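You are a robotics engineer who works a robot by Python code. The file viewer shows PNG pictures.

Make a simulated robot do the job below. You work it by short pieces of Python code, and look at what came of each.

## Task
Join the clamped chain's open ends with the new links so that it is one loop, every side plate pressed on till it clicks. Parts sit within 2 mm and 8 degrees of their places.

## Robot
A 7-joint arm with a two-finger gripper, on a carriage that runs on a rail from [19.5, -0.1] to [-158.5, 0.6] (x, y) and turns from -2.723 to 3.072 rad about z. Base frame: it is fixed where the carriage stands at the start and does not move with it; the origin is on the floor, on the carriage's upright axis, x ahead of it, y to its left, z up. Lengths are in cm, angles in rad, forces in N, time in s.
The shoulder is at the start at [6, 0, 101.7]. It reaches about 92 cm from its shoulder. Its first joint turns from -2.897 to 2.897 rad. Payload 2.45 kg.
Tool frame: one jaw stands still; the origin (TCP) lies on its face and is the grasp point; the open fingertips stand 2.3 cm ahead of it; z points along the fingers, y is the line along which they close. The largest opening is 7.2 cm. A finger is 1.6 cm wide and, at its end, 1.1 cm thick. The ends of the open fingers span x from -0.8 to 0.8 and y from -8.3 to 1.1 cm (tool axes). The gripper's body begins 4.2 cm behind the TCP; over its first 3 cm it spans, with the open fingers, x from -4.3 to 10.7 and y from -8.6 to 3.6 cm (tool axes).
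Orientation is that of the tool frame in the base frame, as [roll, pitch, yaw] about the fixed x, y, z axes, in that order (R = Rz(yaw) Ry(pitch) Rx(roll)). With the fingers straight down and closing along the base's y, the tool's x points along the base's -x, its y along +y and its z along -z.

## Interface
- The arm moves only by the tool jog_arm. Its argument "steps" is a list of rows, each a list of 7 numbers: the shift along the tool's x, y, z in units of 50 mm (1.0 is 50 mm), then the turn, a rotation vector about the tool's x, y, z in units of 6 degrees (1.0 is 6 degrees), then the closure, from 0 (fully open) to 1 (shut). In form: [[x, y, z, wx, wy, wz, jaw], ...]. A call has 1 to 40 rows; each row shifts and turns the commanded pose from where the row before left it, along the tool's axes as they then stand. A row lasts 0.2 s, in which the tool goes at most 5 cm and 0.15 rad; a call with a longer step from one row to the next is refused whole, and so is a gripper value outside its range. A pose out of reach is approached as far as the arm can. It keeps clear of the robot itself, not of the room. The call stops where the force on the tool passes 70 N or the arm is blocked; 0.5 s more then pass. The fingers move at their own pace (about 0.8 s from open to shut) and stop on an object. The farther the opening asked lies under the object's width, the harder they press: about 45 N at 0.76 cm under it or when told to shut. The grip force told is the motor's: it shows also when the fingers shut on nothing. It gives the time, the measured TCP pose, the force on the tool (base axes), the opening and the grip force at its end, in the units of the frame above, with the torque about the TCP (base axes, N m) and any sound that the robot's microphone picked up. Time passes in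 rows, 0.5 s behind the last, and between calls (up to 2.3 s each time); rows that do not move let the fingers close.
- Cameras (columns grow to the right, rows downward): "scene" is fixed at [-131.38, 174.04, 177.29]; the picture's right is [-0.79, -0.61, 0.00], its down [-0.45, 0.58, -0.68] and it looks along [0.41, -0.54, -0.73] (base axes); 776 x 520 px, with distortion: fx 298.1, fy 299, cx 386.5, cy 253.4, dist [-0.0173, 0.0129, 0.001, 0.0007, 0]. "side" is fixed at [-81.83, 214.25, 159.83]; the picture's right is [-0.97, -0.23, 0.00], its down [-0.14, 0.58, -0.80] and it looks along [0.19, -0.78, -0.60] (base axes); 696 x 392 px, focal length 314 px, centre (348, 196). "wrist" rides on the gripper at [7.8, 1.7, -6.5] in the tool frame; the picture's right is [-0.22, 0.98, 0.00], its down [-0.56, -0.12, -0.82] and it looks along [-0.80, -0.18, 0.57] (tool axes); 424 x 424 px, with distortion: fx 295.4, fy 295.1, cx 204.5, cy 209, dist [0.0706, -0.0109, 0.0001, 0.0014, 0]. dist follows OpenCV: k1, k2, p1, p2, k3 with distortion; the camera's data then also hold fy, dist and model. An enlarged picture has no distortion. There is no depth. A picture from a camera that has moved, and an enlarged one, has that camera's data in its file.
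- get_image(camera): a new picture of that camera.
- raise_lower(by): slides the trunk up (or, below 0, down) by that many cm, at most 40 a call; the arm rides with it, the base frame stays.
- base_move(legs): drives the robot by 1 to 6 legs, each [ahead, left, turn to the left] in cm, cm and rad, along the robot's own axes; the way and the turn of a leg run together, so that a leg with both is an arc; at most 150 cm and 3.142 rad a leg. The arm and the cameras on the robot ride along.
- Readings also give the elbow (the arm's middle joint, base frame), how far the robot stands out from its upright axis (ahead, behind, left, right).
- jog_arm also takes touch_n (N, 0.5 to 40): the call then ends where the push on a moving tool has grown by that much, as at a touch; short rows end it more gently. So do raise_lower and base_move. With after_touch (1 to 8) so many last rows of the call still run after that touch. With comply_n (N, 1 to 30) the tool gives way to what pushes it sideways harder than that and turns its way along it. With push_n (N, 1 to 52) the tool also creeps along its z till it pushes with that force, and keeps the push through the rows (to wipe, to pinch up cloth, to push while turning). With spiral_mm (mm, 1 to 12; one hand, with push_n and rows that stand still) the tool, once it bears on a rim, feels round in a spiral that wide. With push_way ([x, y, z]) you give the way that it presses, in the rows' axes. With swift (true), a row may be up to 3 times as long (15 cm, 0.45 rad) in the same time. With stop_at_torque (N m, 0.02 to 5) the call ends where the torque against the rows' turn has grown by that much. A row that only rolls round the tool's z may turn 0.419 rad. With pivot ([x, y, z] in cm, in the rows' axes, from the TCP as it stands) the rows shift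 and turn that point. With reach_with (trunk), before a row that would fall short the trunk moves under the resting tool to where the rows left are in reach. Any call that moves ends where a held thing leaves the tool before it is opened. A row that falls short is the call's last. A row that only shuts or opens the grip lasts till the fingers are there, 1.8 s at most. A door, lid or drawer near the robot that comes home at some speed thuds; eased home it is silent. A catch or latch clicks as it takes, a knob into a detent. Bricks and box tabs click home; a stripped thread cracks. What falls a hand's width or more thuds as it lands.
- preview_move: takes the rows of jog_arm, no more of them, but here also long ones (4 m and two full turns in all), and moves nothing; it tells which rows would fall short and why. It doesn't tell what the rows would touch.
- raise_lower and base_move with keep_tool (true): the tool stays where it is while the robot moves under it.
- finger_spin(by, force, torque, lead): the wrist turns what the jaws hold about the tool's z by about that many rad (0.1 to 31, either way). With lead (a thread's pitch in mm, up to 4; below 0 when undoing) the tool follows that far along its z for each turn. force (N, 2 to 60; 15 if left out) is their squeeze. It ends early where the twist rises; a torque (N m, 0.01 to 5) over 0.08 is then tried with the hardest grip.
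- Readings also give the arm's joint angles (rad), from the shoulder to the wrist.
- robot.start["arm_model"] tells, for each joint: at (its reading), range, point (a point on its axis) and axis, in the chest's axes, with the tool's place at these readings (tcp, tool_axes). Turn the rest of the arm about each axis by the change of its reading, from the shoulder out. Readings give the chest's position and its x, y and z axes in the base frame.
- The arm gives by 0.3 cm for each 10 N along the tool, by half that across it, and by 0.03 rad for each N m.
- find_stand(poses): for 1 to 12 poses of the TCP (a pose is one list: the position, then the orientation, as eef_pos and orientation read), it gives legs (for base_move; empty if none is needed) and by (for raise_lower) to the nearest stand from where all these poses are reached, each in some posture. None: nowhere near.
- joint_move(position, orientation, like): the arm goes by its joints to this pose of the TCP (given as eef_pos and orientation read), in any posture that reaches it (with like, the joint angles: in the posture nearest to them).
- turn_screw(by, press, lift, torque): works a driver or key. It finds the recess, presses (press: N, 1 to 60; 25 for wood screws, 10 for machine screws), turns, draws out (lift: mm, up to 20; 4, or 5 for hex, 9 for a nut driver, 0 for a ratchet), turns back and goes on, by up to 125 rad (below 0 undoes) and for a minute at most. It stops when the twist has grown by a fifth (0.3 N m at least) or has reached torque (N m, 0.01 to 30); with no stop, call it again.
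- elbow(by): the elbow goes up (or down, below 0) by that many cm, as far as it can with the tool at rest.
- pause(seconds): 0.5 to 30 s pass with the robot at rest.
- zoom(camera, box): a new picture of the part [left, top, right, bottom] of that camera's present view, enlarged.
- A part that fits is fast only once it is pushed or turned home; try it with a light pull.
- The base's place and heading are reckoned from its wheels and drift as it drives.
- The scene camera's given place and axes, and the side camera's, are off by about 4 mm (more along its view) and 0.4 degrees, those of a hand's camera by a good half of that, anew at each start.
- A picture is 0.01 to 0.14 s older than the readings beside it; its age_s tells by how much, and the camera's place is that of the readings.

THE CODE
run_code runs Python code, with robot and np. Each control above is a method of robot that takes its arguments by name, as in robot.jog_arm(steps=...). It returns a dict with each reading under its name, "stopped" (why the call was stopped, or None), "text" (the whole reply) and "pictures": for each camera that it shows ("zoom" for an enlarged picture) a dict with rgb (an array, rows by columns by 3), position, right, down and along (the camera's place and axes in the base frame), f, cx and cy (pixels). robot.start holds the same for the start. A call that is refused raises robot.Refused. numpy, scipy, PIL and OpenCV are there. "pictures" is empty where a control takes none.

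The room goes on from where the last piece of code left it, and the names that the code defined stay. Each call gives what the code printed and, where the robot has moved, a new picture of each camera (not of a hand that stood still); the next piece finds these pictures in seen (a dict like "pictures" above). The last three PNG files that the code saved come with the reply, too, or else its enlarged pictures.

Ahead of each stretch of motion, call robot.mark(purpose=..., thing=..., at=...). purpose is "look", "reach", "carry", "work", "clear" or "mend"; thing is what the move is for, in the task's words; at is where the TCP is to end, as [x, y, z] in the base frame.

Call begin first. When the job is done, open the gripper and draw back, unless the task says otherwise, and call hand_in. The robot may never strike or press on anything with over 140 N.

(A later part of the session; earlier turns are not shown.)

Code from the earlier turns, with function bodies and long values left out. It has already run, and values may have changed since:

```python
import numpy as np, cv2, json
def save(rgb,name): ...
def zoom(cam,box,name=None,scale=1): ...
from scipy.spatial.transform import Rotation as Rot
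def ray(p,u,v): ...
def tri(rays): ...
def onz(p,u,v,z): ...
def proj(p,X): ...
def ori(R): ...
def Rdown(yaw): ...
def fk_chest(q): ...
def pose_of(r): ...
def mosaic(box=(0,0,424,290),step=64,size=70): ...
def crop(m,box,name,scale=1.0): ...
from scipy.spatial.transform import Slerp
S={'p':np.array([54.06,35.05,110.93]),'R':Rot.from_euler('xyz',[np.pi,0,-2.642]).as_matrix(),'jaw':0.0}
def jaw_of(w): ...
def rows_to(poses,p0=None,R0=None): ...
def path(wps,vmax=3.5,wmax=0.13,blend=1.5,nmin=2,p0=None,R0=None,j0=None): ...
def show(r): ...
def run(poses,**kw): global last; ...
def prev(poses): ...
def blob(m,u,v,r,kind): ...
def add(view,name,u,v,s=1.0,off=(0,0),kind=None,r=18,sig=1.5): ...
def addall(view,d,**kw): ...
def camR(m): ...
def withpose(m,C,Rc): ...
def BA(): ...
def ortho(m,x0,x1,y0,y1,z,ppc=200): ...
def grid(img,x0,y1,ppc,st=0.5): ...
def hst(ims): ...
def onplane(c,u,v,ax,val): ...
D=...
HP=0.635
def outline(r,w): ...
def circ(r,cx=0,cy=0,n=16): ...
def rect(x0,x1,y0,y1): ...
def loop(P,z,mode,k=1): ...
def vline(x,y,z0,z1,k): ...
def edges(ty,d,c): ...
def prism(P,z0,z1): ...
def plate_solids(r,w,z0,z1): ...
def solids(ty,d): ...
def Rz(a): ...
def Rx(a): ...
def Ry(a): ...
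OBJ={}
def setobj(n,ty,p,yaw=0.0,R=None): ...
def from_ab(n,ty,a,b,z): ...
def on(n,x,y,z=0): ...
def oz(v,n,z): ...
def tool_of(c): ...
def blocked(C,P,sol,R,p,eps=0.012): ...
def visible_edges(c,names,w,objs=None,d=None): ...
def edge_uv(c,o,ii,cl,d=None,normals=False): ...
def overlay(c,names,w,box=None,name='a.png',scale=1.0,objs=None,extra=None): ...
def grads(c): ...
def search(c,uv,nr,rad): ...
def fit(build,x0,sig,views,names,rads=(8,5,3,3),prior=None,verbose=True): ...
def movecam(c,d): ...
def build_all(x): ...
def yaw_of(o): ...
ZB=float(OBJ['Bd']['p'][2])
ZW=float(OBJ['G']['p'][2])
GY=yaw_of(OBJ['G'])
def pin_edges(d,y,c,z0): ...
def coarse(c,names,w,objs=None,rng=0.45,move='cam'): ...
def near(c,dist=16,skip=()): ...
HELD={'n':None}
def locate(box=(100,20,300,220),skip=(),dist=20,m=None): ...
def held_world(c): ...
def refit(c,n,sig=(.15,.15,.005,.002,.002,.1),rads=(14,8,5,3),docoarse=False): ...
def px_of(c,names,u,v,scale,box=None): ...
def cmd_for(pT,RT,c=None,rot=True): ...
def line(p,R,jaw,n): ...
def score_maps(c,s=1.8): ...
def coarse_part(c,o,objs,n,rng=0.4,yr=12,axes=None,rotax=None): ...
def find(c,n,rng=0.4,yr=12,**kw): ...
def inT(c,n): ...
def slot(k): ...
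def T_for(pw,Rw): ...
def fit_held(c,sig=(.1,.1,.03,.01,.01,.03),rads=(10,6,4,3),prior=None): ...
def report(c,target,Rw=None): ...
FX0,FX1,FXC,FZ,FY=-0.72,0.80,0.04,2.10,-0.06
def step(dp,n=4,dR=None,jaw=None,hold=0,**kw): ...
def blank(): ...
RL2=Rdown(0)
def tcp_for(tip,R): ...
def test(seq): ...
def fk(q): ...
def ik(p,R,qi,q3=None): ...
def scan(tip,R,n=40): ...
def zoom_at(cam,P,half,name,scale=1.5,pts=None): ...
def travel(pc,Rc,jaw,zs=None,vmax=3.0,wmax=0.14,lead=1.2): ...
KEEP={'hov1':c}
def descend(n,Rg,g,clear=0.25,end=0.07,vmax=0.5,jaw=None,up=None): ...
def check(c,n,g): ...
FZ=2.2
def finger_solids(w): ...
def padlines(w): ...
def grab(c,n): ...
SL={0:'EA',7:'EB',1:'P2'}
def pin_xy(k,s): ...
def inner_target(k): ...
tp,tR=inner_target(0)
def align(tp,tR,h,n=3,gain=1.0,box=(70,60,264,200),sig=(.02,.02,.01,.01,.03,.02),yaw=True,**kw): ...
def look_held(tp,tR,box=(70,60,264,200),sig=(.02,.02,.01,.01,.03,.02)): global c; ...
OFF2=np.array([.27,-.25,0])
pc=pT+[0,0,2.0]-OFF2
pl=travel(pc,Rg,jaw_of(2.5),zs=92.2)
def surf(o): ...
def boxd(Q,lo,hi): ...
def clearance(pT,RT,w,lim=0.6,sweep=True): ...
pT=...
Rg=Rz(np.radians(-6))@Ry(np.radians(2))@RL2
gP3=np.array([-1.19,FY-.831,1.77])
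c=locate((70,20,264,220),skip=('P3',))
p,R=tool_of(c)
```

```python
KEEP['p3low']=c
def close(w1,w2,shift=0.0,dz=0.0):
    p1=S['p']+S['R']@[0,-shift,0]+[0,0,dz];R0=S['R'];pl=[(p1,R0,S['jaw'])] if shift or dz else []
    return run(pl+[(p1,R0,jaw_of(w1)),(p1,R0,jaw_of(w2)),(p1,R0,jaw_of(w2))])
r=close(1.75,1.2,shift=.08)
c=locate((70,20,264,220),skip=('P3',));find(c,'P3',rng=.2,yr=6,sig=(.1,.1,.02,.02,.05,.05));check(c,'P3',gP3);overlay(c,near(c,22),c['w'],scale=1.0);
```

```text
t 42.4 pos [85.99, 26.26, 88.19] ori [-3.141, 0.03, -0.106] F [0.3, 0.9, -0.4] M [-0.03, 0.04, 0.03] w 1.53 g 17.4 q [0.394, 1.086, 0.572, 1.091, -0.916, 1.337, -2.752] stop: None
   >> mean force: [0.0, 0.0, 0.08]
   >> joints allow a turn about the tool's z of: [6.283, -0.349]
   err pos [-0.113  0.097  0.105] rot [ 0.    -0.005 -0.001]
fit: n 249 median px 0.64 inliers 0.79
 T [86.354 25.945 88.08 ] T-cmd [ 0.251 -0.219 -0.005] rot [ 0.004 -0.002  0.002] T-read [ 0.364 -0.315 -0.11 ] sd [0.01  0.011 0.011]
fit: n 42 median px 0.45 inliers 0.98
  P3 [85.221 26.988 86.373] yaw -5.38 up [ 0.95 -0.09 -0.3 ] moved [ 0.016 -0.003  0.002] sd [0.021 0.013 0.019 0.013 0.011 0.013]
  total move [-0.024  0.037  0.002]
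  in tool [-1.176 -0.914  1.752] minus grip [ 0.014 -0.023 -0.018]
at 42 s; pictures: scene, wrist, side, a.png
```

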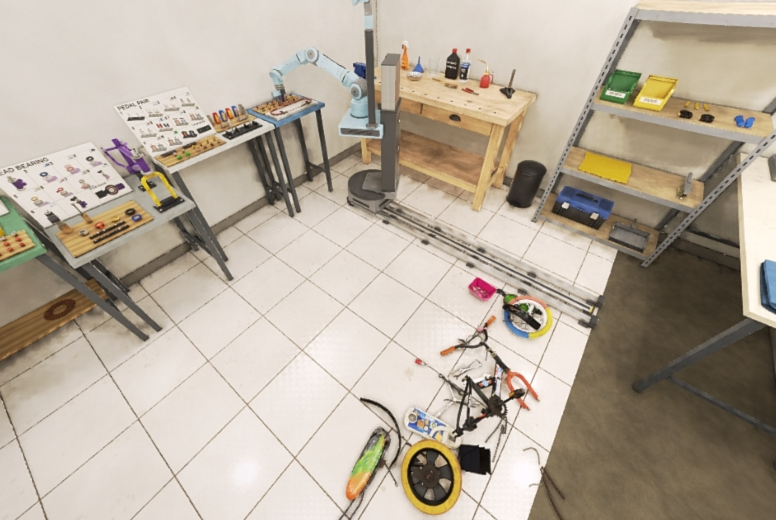

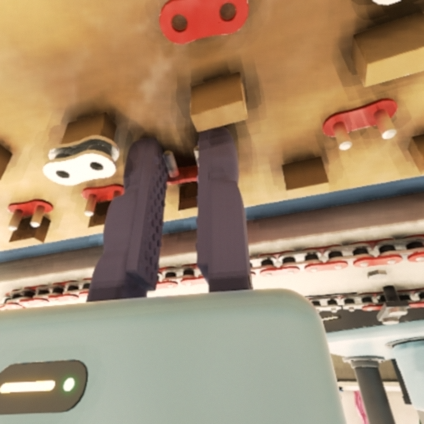

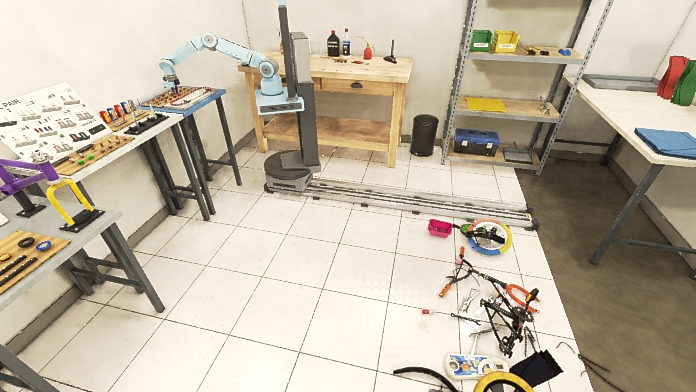

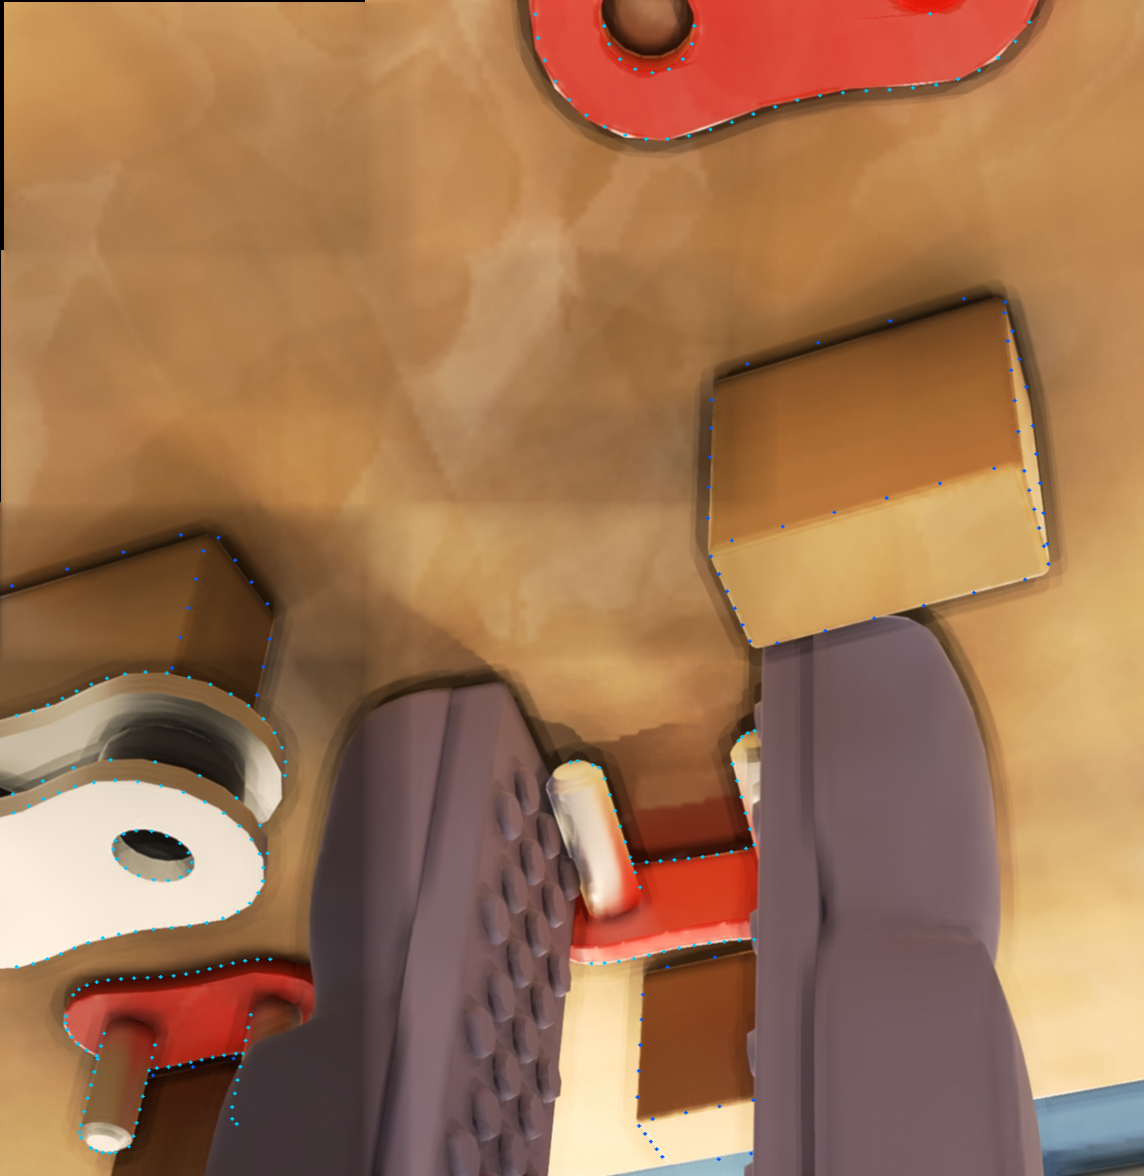

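```python
grab(c,'P3')
upT=HELD['R'][:,2];print('pin axis in tool',upT,np.degrees(np.arctan2(upT[2],upT[0])))
def place_tilted(k,res):
    Rw=OBJ['G']['R']@Ry(res)   # pins lean to +x by res
    d=HELD['R'][:,1];Rw=Rw if (Ry(np.radians(-80))@RL2@d)[1]>0 else Rw@Rz(np.pi)
    pw=slot(k)+OBJ['G']['R']@[.51,0,0]-OBJ['G']['R']@Ry(res)@[.51,0,0];return pw,Rw
for res in(20,23,26,30):
    pw,Rw=place_tilted(3,np.radians(res));pT,RT=T_for(pw,Rw)
    print(res,'hand tilt',np.degrees(np.arccos(-RT[2,2])).round(1),[(pT+RT@np.array(q))[[0,2]] for q in([-4.3,0,-4.3],[-4.3,0,-7.3],[-2.6,0,-4.3],[-.8,0,2.2],[-1.1,0,-1.2],[-5.5,0,-20])])
pw,Rw=place_tilted(3,np.radians(26));pT,RT=T_for(pw,Rw)
p0=S['p'];jg=S['jaw'];pc=pT+[0,0,2.0]-OFF2
sl=Slerp([0,1],Rot.from_matrix([S['R'],RT]))
pl=path([(p0+[-.15,0,1.5],S['R'],jg),(p0+[-.8,0,3.6],S['R'],jg),(np.array([76,27.3,94.0]),sl(.5).as_matrix(),jg),(pc+[.8,0,2.0],RT,jg),(pc,RT,jg)],vmax=2.2,wmax=.1,blend=1.0);print(len(pl),pc);prev(pl)
for p_,R_,_ in pl: print(p_,(p_+R_@[-4.3,0,-4.3])[[0,2]],(p_+R_@HELD['p'])[[0,2]])
blank()
```

```text
pin axis in tool [ 0.963 -0.007  0.268] 15.55981985677093
20 hand tilt 85.6 [array([60.933, 84.349]), array([57.942, 84.581]), array([61.064, 86.044]), array([67.684, 87.335]), array([64.271, 87.299]), array([45.187, 84.368])]
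23 hand tilt 82.6 [array([60.812, 84.706]), array([57.837, 85.094]), array([61.032, 86.391]), array([67.711, 87.334]), array([64.301, 87.477]), array([45.089, 85.549])]
26 hand tilt 79.6 [array([60.711, 85.068]), array([57.76 , 85.612]), array([61.019, 86.74 ]), array([67.737, 87.332]), array([64.339, 87.653]), array([45.053, 86.733])]
30 hand tilt 75.6 [array([60.605, 85.559]), array([57.7  , 86.307]), array([61.029, 87.205]), array([67.772, 87.327]), array([64.405, 87.885]), array([45.102, 88.312])]
19 [65.449 27.682 90.518]
every row is in reach
[86.049 26.163 88.63 ] [81.924 93.077] [84.914 86.92 ]
[85.743 26.163 90.236] [81.618 94.683] [84.608 88.526]
[84.89  26.216 91.749] [80.63  96.067] [83.806 90.003]
[83.604 26.371 92.108] [78.935 95.981] [82.693 90.259]
[82.305 26.53  92.431] [77.273 95.82 ] [81.577 90.496]
[81.006 26.688 92.754] [75.661 95.626] [80.468 90.751]
[79.707 26.847 93.078] [74.101 95.403] [79.365 91.026]
[78.408 27.006 93.401] [72.598 95.157] [78.266 91.321]
[77.11  27.164 93.724] [71.151 94.894] [77.169 91.635]
[75.797 27.301 93.935] [69.751 94.507] [76.059 91.858]
[74.44  27.361 93.763] [68.365 93.731] [74.901 91.717]
[73.079 27.414 93.556] [67.035 92.921] [73.735 91.561]
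[71.717 27.468 93.349] [65.765 92.117] [72.563 91.425]
[70.356 27.521 93.142] [64.555 91.325] [71.383 91.306]
[68.994 27.574 92.935] [63.401 90.551] [70.194 91.206]
[67.633 27.628 92.728] [62.303 89.801] [68.993 91.122]
[66.337 27.675 92.303] [61.323 88.862] [67.844 90.835]
[65.652 27.682 91.026] [60.644 87.577] [67.162 89.56 ]
[65.449 27.682 90.518] [60.441 87.068] [66.959 89.052]
at 42 s; pictures: scene, wrist, side, a.png
```

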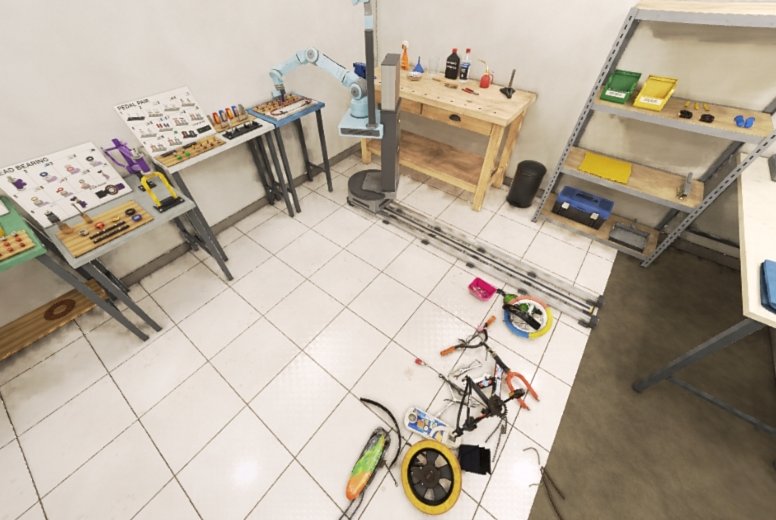

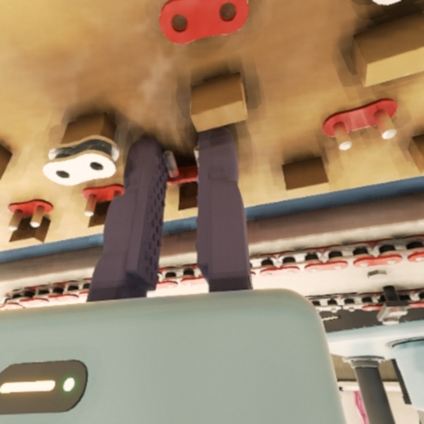

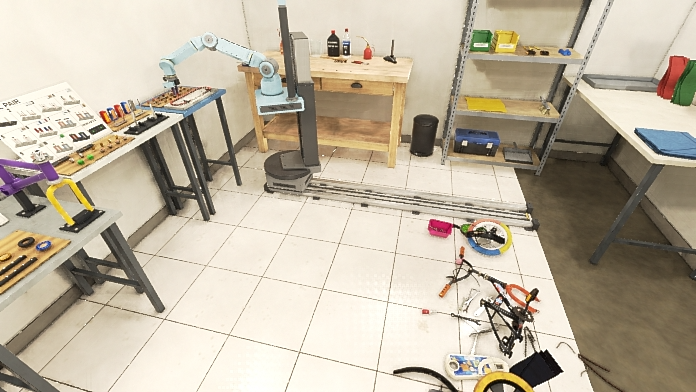

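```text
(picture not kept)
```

```python
robot.mark(purpose='carry',thing='toppled pin link, stood up in the third pocket',at=list(pc-[0,0,2.0]))
r=run(pl)
c=locate((70,60,264,260));fit_held(c,sig=(.04,.04,.02,.02,.05,.03));e,w=report(c,pw,Rw);overlay(c,near(c,22),c['w'],scale=1.1);
```

```text
t 46.6 pos [65.28, 27.72, 90.63] ori [-3.083, -1.389, -0.059] F [-1.2, 0.0, -0.9] M [0.02, 0.01, 0.03] w 1.53 g 17.5 q [-0.37, 0.824, -0.054, 2.391, -2.838, 1.691, -0.421] stop: None
   >> joints allow a turn about the tool's z of: [3.491, -3.665]
   err pos [-0.169  0.038  0.112] rot [ 0.001 -0.001 -0.001]
fit: n 94 median px 0.31 inliers 0.88
 T [65.704 27.382 90.649] T-cmd [ 0.255 -0.299  0.131] rot [ 0.002 -0.002  0.003] T-read [ 0.424 -0.338  0.019] sd [0.04  0.036 0.045]
fit: n 36 median px 0.57 inliers 0.84
  held [-1.164 -0.925  1.757] d [ 0.013 -0.011  0.005 -0.001 -0.014  0.006] sd [0.018 0.013 0.017 0.016 0.011 0.016]
  PART-TARGET [-0.007 -0.03   2.149] rot deg [0.445 0.664 0.073]
at 47 s; pictures: scene, wrist, side, a.png
```

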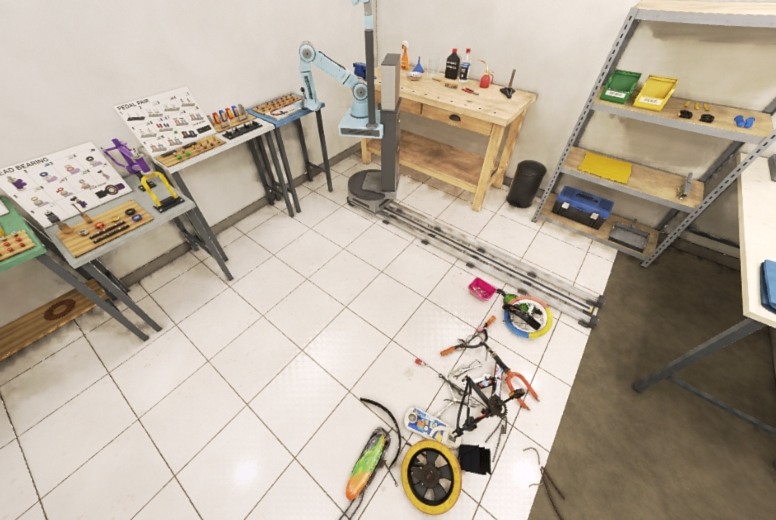

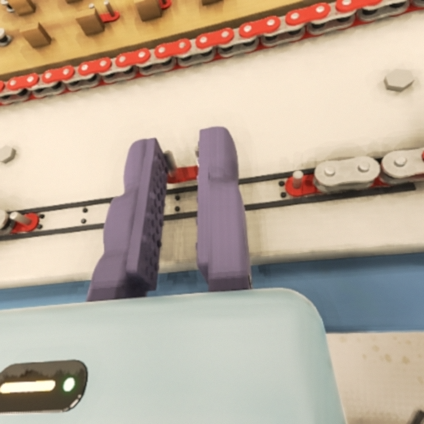

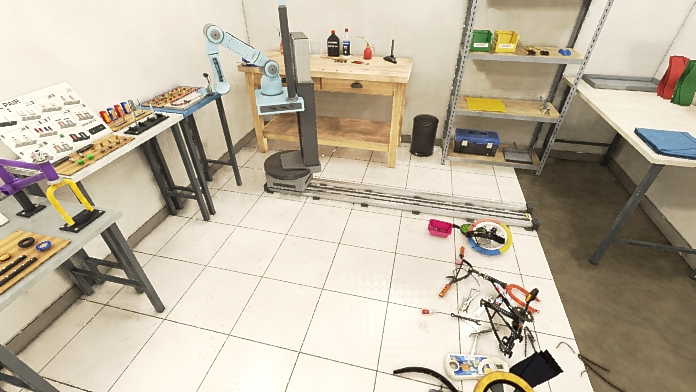

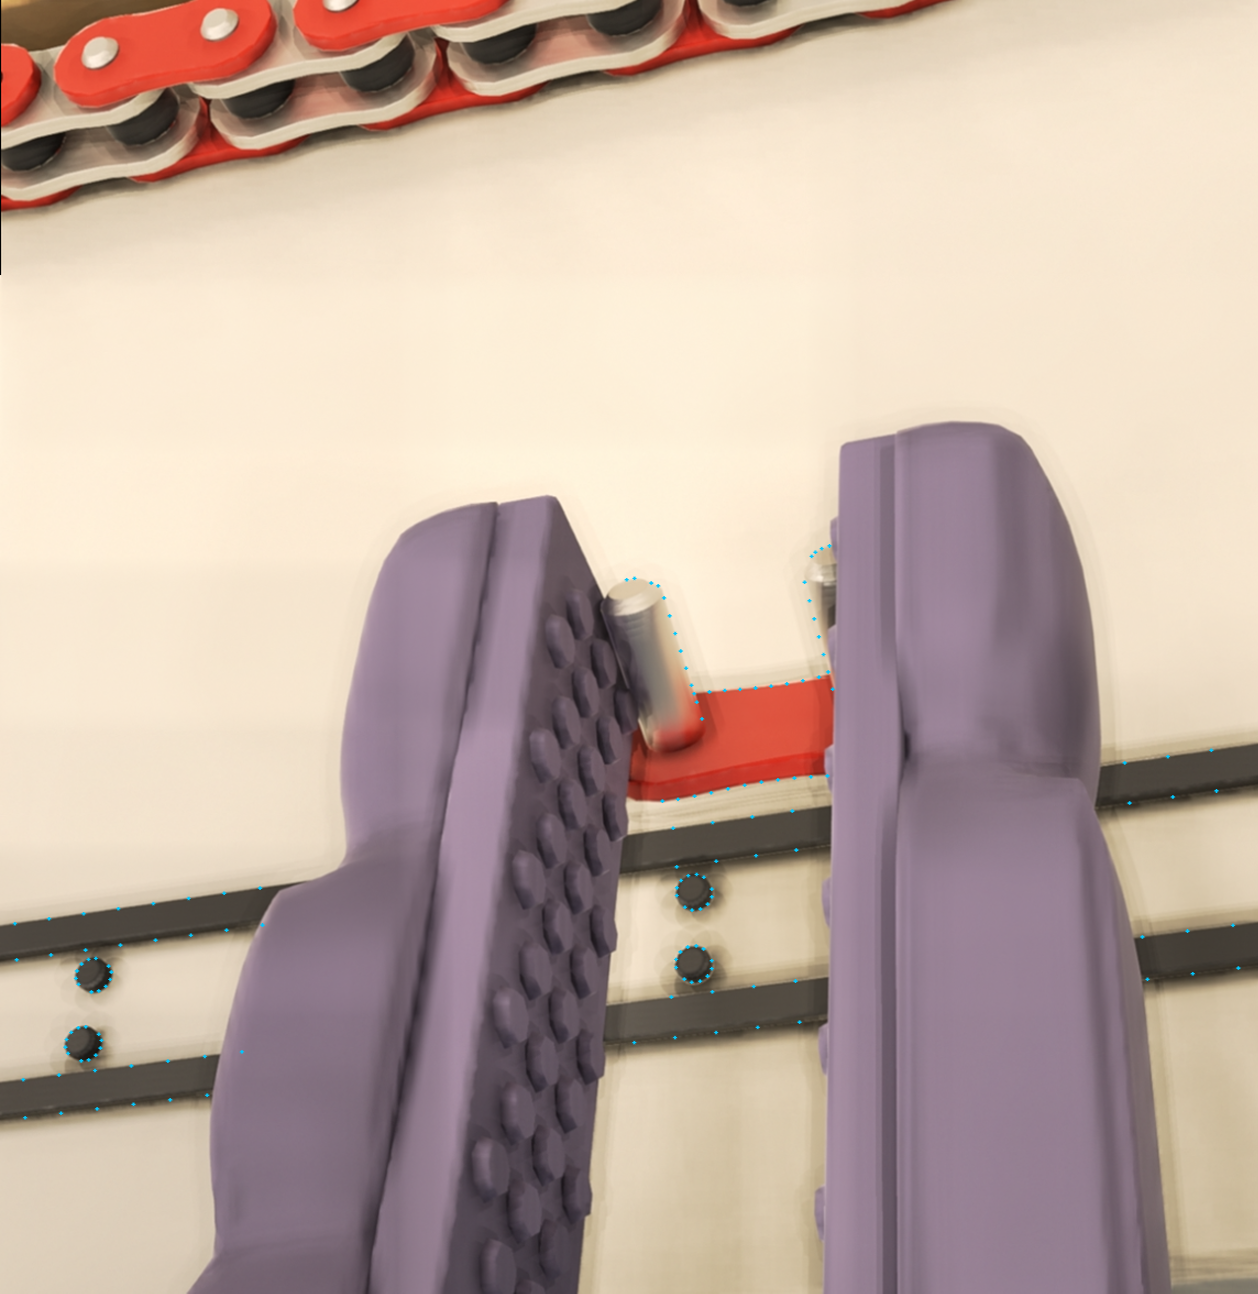

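```python
WIDE=(0,120,390,254)
e,w=look_held(pw,Rw,WIDE)
tpw=pw+[-.07,0,0]
e,w=align(tpw,Rw,0.28,n=6,box=WIDE,yaw=False,hold=2)
overlay(c,near(c,22),c['w'],box=(500,700,2000,1400),scale=1.0);zoom_at('side',[62,27,88],14,'b.png',1.6);
```

```text
fit: n 473 median px 0.47 inliers 0.84
 T [65.708 27.376 90.661] T-cmd [ 0.259 -0.305  0.143] rot [ 0.002 -0.001  0.004] T-read [ 0.428 -0.344  0.031] sd [0.028 0.017 0.017]
fit: n 39 median px 0.51 inliers 0.86
  held [-1.164 -0.926  1.758] d [-0.    -0.001  0.     0.    -0.001  0.   ] sd [0.01  0.01  0.009 0.009 0.011 0.012]
  PART-TARGET [-0.005 -0.035  2.158] rot deg [0.46  0.825 0.099]
  PART-TARGET [ 0.065 -0.035  2.158] rot deg [0.46  0.825 0.099]
t 48.2 pos [65.36, 27.66, 88.79] ori [-3.083, -1.387, -0.058] F [-0.3, 0.4, -1.2] M [0.04, -0.01, 0.01] w 1.53 g 17.6 q [-0.379, 0.881, -0.061, 2.375, -2.848, 1.719, -0.398] stop: None
   >> mean force: [-0.19, 0.03, -0.21]
   >> joints allow a turn about the tool's z of: [3.316, -3.84]
   err pos [-0.024 -0.056  0.151] rot [ 0.001  0.001 -0.   ]
fit: n 369 median px 0.58 inliers 0.81
 T [65.649 27.454 88.77 ] T-cmd [ 0.265 -0.262  0.13 ] rot [ 0.002 -0.     0.003] T-read [ 0.289 -0.206 -0.02 ] sd [0.025 0.019 0.018]
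fit: n 35 median px 0.34 inliers 0.93
  held [-1.159 -0.918  1.759] d [ 0.004  0.008  0.002 -0.001  0.013  0.   ] sd [0.01  0.009 0.009 0.009 0.011 0.011]
  PART-TARGET [0.008 0.034 0.269] rot deg [0.443 0.103 0.027]
at 48 s; pictures: scene, wrist, side, a.png, b.png
```

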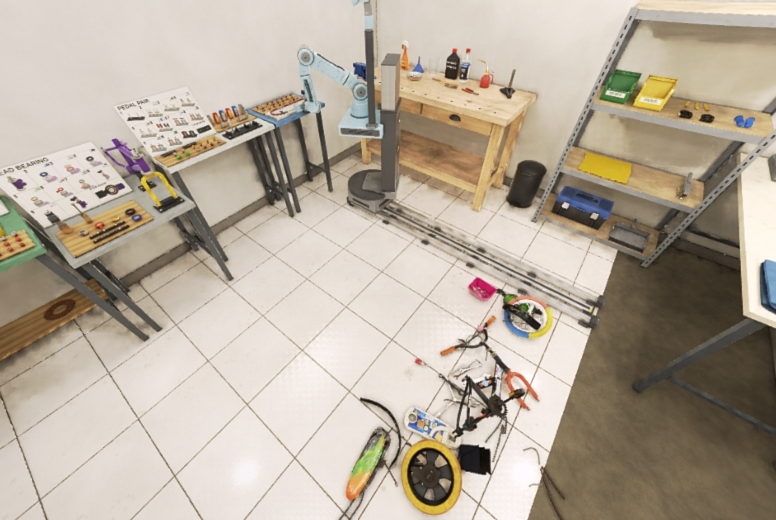

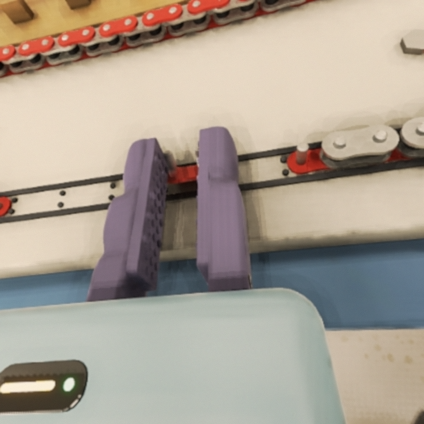

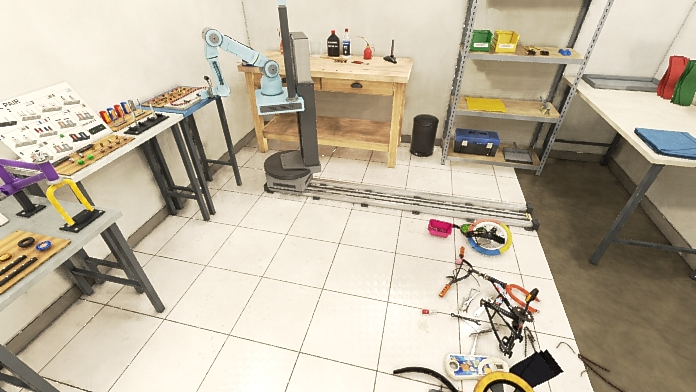

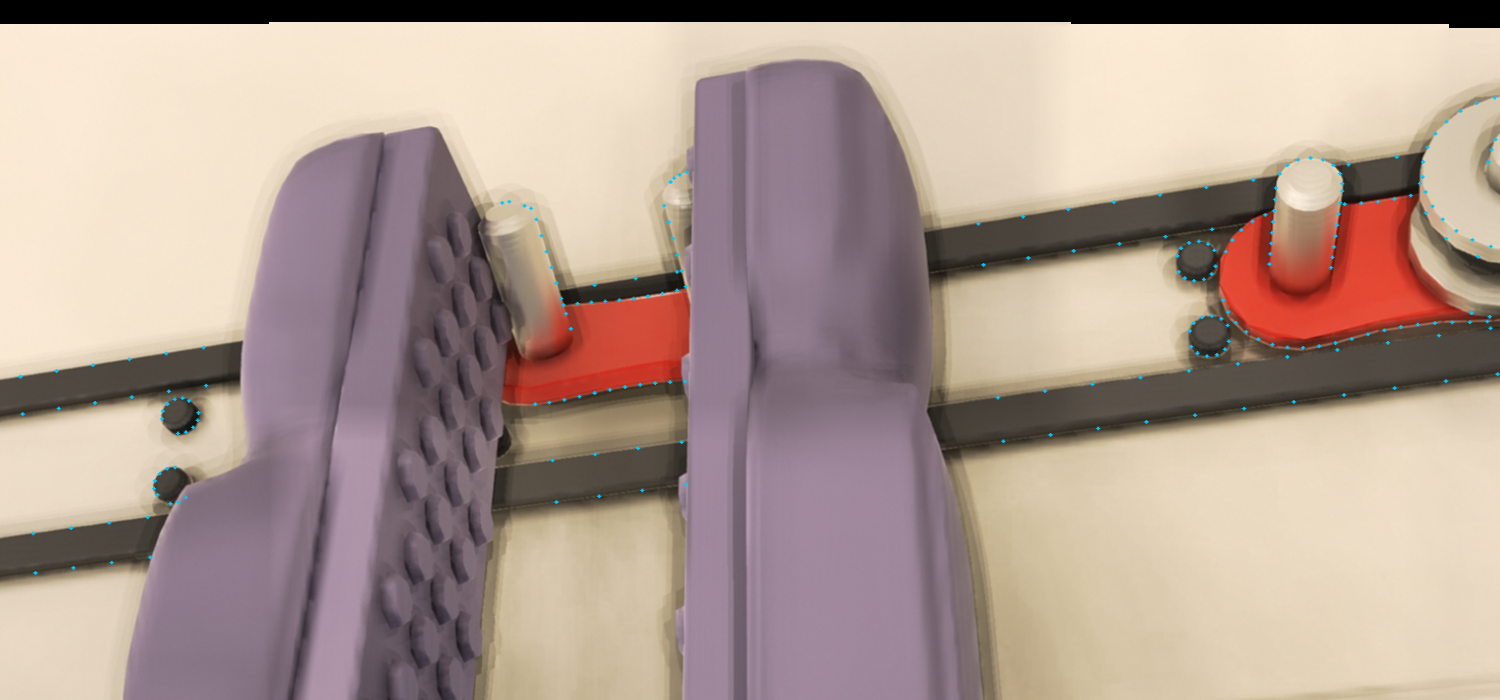

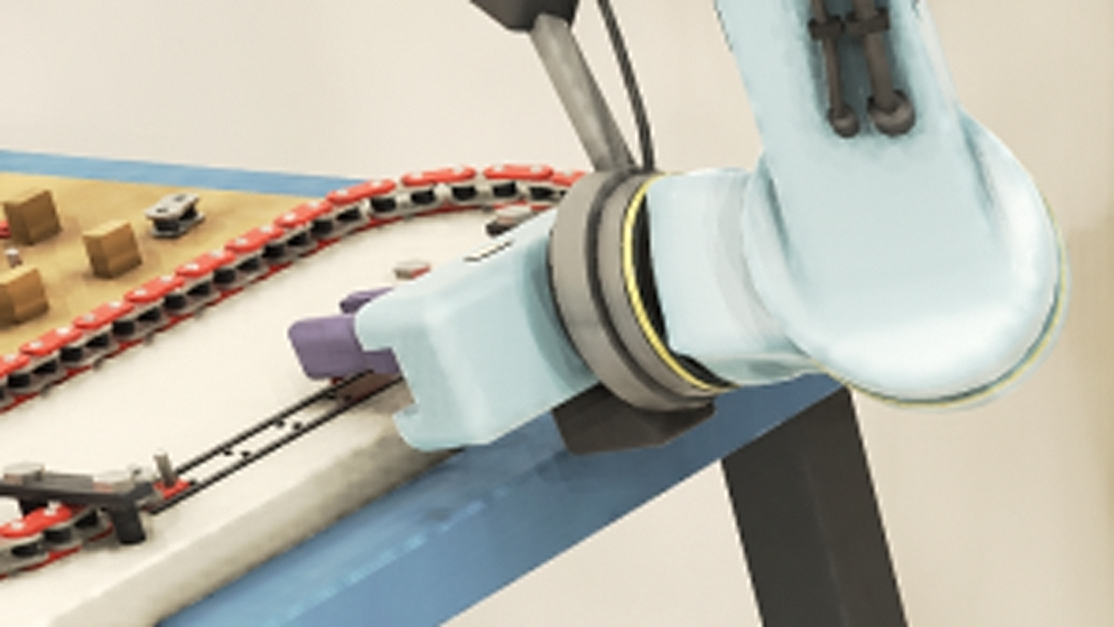

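```python
p0=S['p'].copy();R0=S['R'];jg=S['jaw']
r=run([(p0+d,R0,jg) for d in np.array([[0,-.015,-.1],[0,-.015,-.2],[.02,-.015,-.26],[.04,-.015,-.27],[.04,-.015,-.27],[.04,-.015,-.27]])])
e,w=look_held(pw,Rw,WIDE);overlay(c,near(c,22),c['w'],box=(800,700,1500,1300),scale=1.6);
o=OBJ['P3'];print('low edge',[OBJ['G']['R'].T@(o['p']+o['R']@[s*.51,y,0]-slot(3)) for s in(1,-1) for y in(HP,-HP)])
```

```text
t 49.5 pos [65.25, 27.6, 88.4] ori [-3.079, -1.391, -0.063] F [-0.3, 0.0, 2.8] M [0.02, -0.05, 0.01] w 1.53 g 17.6 q [-0.38, 0.89, -0.065, 2.374, -2.854, 1.726, -0.394] stop: None
   >> mean force: [-0.45, 0.57, 2.72]
   >> joints allow a turn about the tool's z of: [3.316, -3.84]
   err pos [-0.174 -0.101  0.031] rot [ 0.002 -0.003 -0.001]
fit: n 366 median px 0.56 inliers 0.81
 T [65.669 27.4   88.517] T-cmd [ 0.245 -0.302  0.148] rot [ 0.002 -0.002  0.003] T-read [ 0.419 -0.2    0.117] sd [0.024 0.018 0.018]
fit: n 37 median px 0.35 inliers 0.95
  held [-1.159 -0.916  1.76 ] d [ 0.001  0.003  0.    -0.     0.003 -0.002] sd [0.01  0.009 0.009 0.009 0.011 0.01 ]
  PART-TARGET [-0.039 -0.022  0.021] rot deg [ 0.34  -0.182  0.043]
low edge [array([0.472, 0.614, 0.026]), array([ 0.473, -0.656,  0.018]), array([-0.447,  0.611,  0.47 ]), array([-0.446, -0.659,  0.463])]
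at 50 s; pictures: scene, wrist, side, a.png
```

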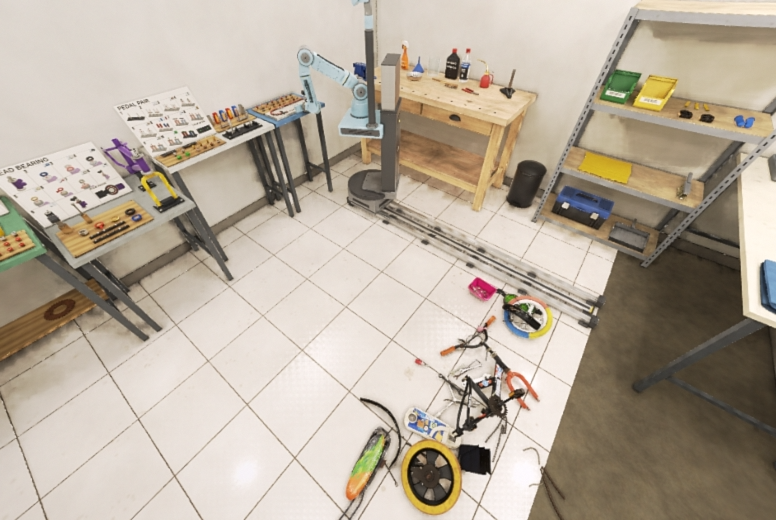

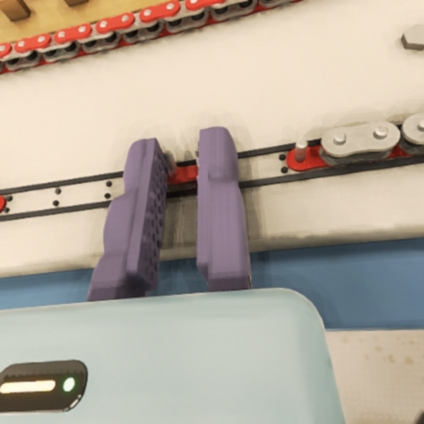

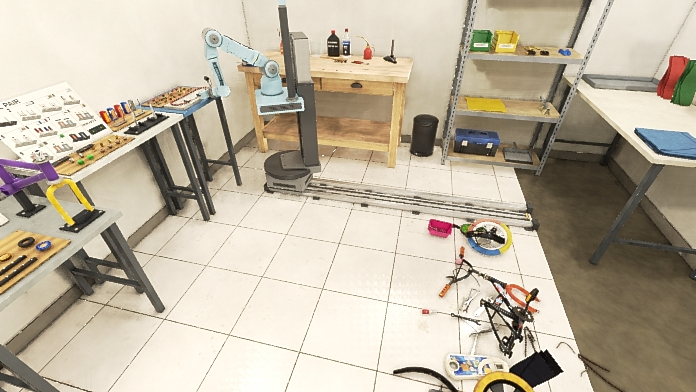

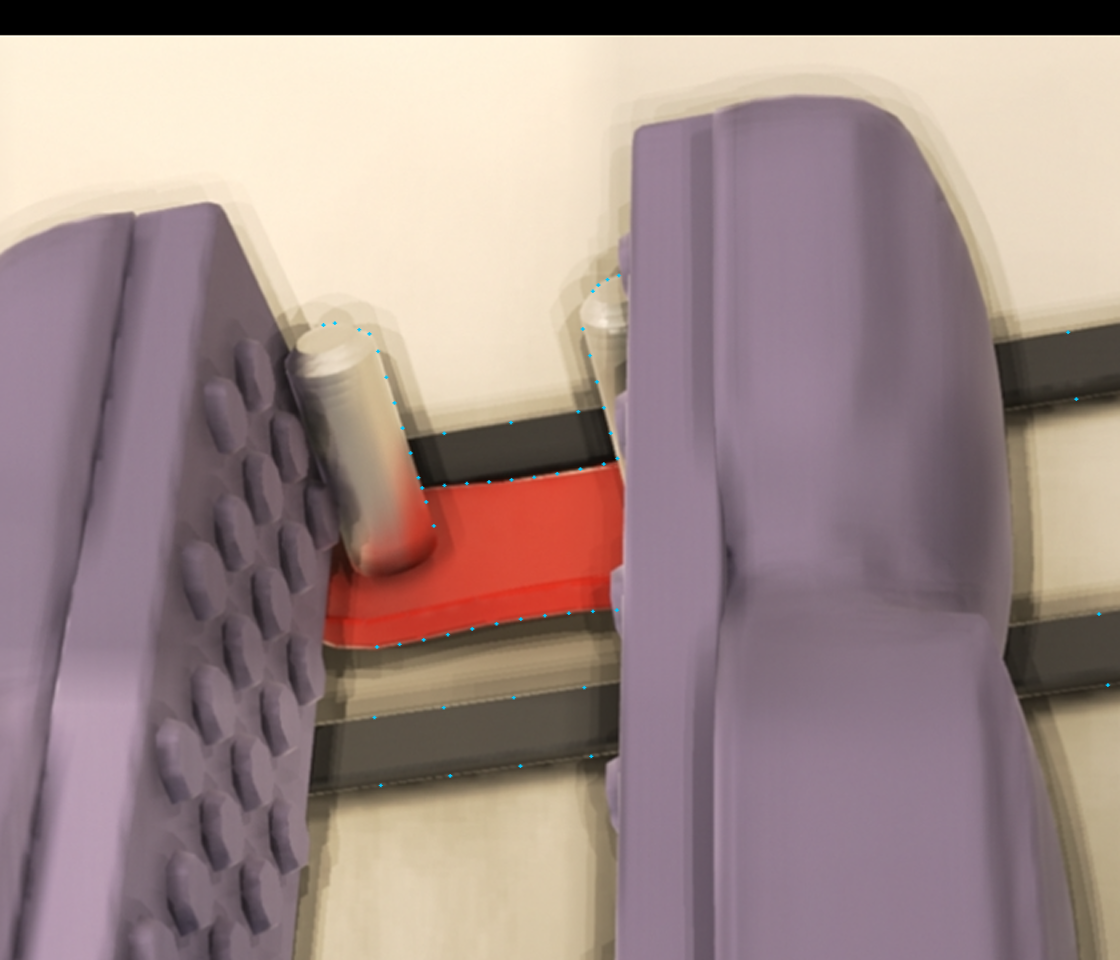

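```python
robot.mark(purpose='clear',thing='pin link in the third pocket',at=list(S['p']+[0,-.3,2.5]))
p0=S['p']+[.015,0,.02];R0=S['R'];jo=jaw_of(2.5)
r=run([(p0,R0,S['jaw']),(p0,R0,jo),(p0+[0,-.15,.02],R0,jo),(p0+[0,-.3,.08],R0,jo)])
HELD['n']=None;setobj('P3','pin',slot(3),GY)
c=locate(WIDE,skip=('P3',));find(c,'P3',rng=.3,yr=8,sig=(.1,.1,.03,.05,.05,.05));print(OBJ['P3']['p']-slot(3));overlay(c,near(c,22),c['w'],box=(600,700,1500,1300),scale=1.5);
```

```text
t 50.8 pos [65.5, 27.34, 88.5] ori [-3.081, -1.39, -0.064] F [-0.2, -0.3, 0.1] M [-0.01, -0.03, -0.02] w 2.52 g 0.1 q [-0.377, 0.89, -0.07, 2.381, -2.862, 1.728, -0.387] stop: None
   >> joints allow a turn about the tool's z of: [3.316, -3.84]
   err pos [ 0.061 -0.061  0.031] rot [ 0.002 -0.002 -0.004]
fit: n 354 median px 0.59 inliers 0.82
 T [65.736 27.061 88.51 ] T-cmd [ 0.297 -0.34   0.041] rot [ 0.003 -0.003  0.004] T-read [ 0.236 -0.279  0.01 ] sd [0.024 0.016 0.017]
fit: n 77 median px 0.34 inliers 0.94
  P3 [67.201 28.414 86.83 ] yaw 1.19 up [-0.013 -0.008  1.   ] moved [ 0.004 -0.005  0.002] sd [0.017 0.011 0.025 0.007 0.009 0.008]
  total move [0.024 0.055 0.002]
[0.024 0.055 0.002]
at 51 s; pictures: scene, wrist, side, a.png
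```

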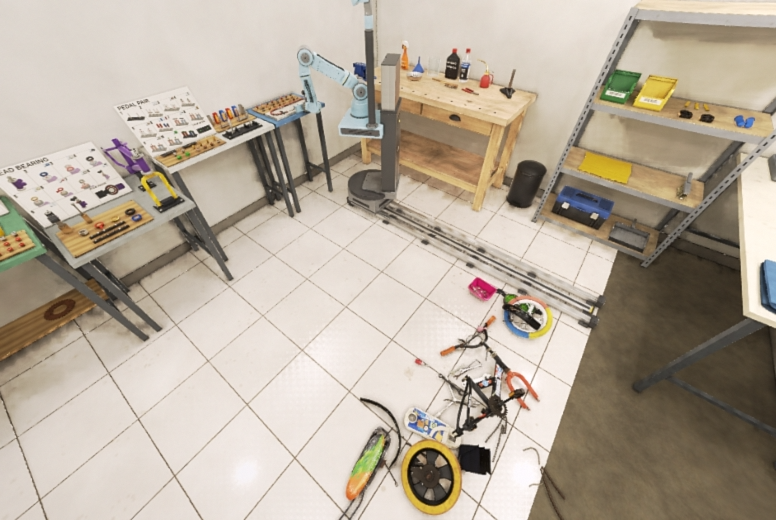

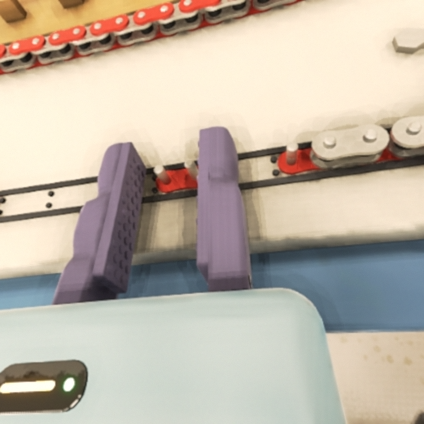

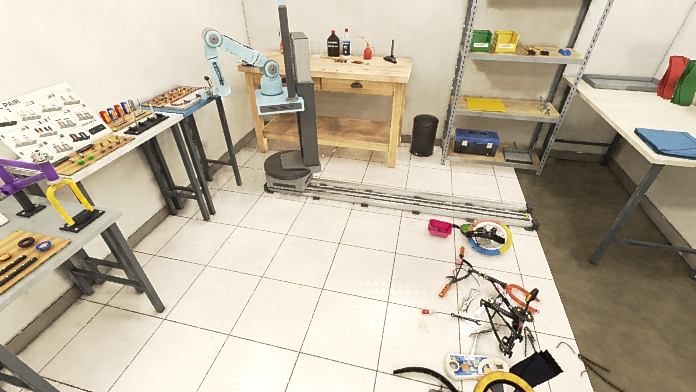

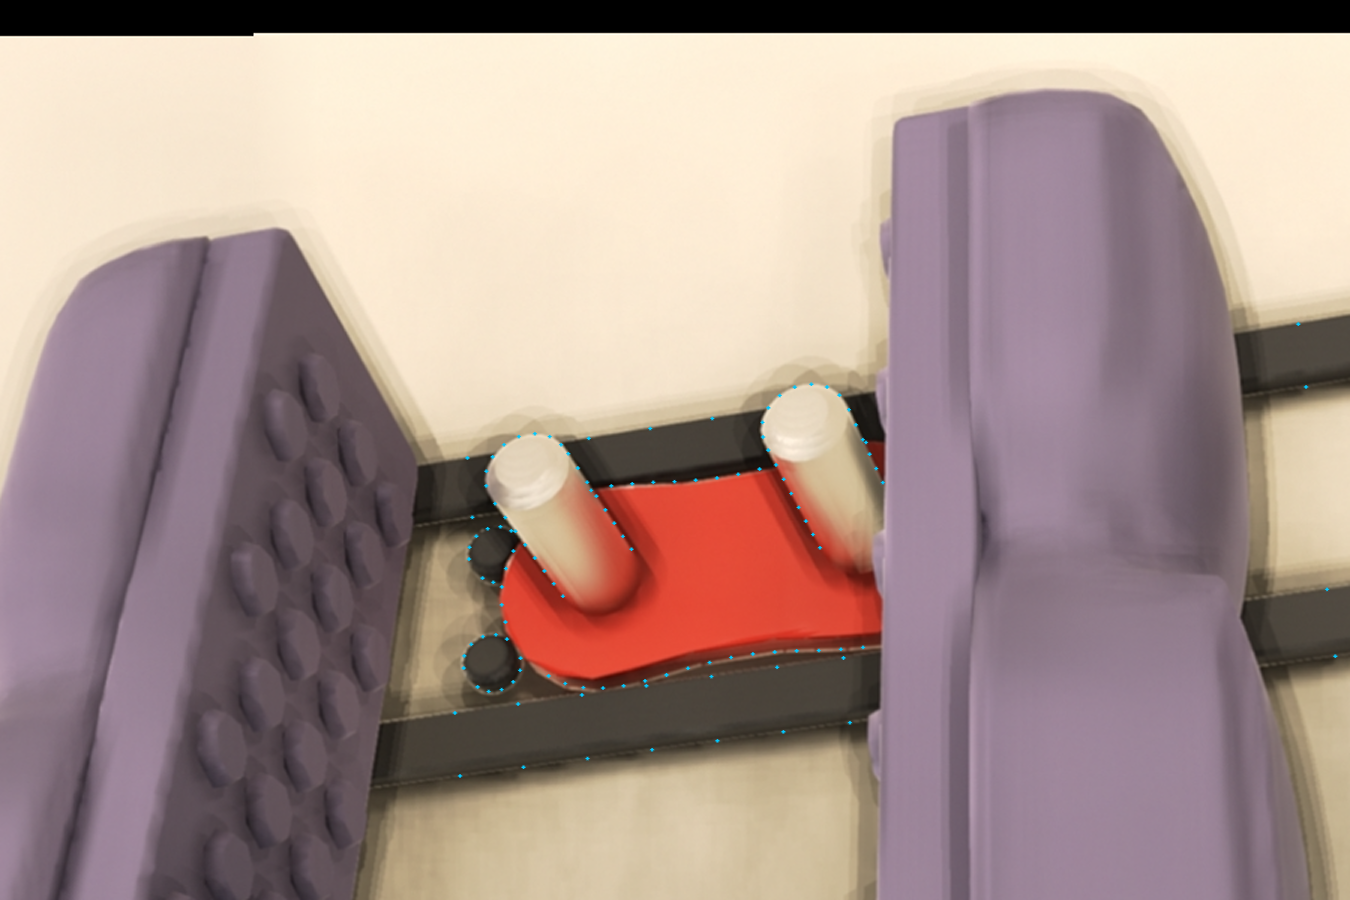

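```python
setobj('P3','pin',np.r_[OBJ['P3']['p'][:2],ZW],yaw_of(OBJ['P3']));SL[3]='P3'
o=OBJ['P4'];Rg=Rz(yaw_of(o))@RL2;gP4=np.array([-.36,FY-.831,FZ+.42])
pT=o['p']-Rg@(gP4+[0,-.25,0]);print(clearance(pT,Rg,2.3))
pc=pT+[0,0,1.8]-OFF2;p0=S['p'];sl=Slerp([0,1],Rot.from_matrix([S['R'],Rg]));jo=jaw_of(2.3)
pl=path([(p0+[0,0,1.6],S['R'],S['jaw']),(p0+[.5,0,3.6],S['R'],S['jaw']),(np.array([75,29,94.0]),sl(.5).as_matrix(),jo),(pc+[-.8,0,1.8],Rg,jo),(pc,Rg,jo)],vmax=2.5,wmax=.115,blend=1.0);print(len(pl));prev(pl)
```

```text
[('a4', 'mov', 0.41), ('P4', 'fix', 0.25), ('P4', 'mov', 0.28)]
17
every row is in reach
at 51 s; pictures: scene, wrist, side
```

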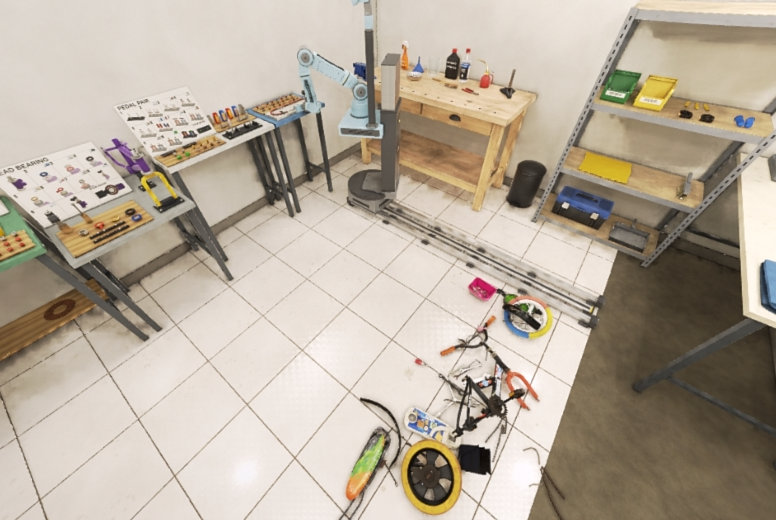

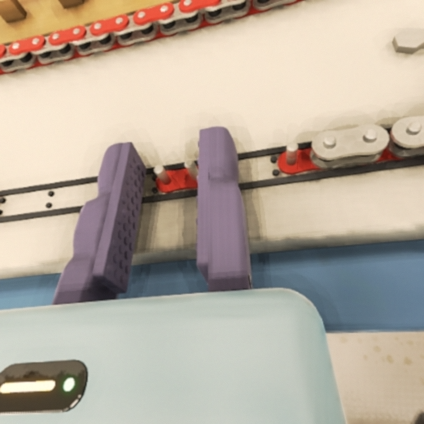

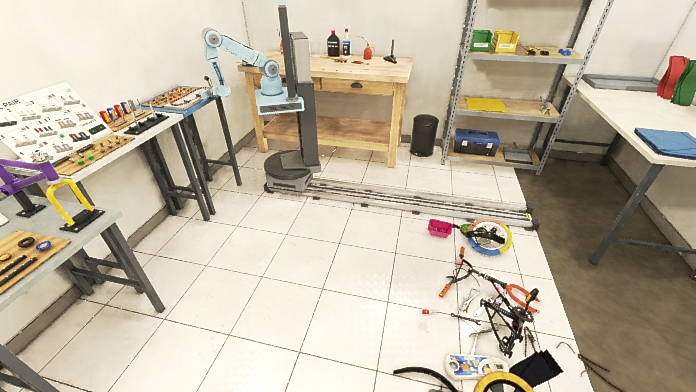

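```python
_path=path
def path(wps,**kw):
    """as before, but the jaw gets one order at the start of its leg"""
    j0=kw.get('j0',None);j0=S['jaw'] if j0 is None else j0;J=[j0]+[w[2] for w in wps]
    kw2=dict(kw);kw2['j0']=0.0;out=_path([(w[0],w[1],float(i+1)) for i,w in enumerate(wps)],**kw2)
    return [(p,R,J[min(len(J)-1,int(np.ceil(s-1e-6)))]) for p,R,s in out]
def line(p,R,jaw,n):
    p0,R0=S['p'],S['R'];sl=Slerp([0,1],Rot.from_matrix([R0,R]));out=[]
    for i in range(1,n+1):
        s=i/n;s=0.5*s+0.5*(3*s*s-2*s**3);out.append((p0+(p-p0)*s,sl(s).as_matrix(),jaw))
    return out
pl=[(p,R,S['jaw']) for p,R,_ in pl]
robot.mark(purpose='reach',thing='pin link beside the fourth block',at=list(pc-[0,0,1.8]))
r=run(pl)
c=locate((70,20,264,220),skip=('P4',));find(c,'P4',rng=.2,yr=4);overlay(c,near(c,22),c['w'],scale=1.0);
```

```text
t 54.7 pos [84.65, 30.64, 90.11] ori [-3.14, -0.004, -0.112] F [-0.8, 0.5, 0.0] M [0.02, 0.0, -0.01] w 2.52 g 0.1 q [0.314, 1.049, 0.555, 1.093, -0.902, 1.332, -2.676] stop: None
   >> joints allow a turn about the tool's z of: [6.283, -0.349]
   err pos [-0.026  0.057 -0.128] rot [ 0.001 -0.004  0.002]
fit: n 213 median px 0.74 inliers 0.7
 T [84.927 30.36  90.176] T-cmd [ 0.251 -0.223 -0.063] rot [ 0.005 -0.003  0.005] T-read [ 0.277 -0.28   0.066] sd [0.014 0.013 0.019]
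fit: n 87 median px 0.4 inliers 0.85
  P4 [84.731 31.502 85.819] yaw -6.68 up [ 0. -0.  1.] moved [ 0.013 -0.006  0.   ] sd [0.006 0.004 0.005 0.002 0.002 0.008]
  total move [ 0.013 -0.006  0.   ]
at 55 s; pictures: scene, wrist, side, a.png
```

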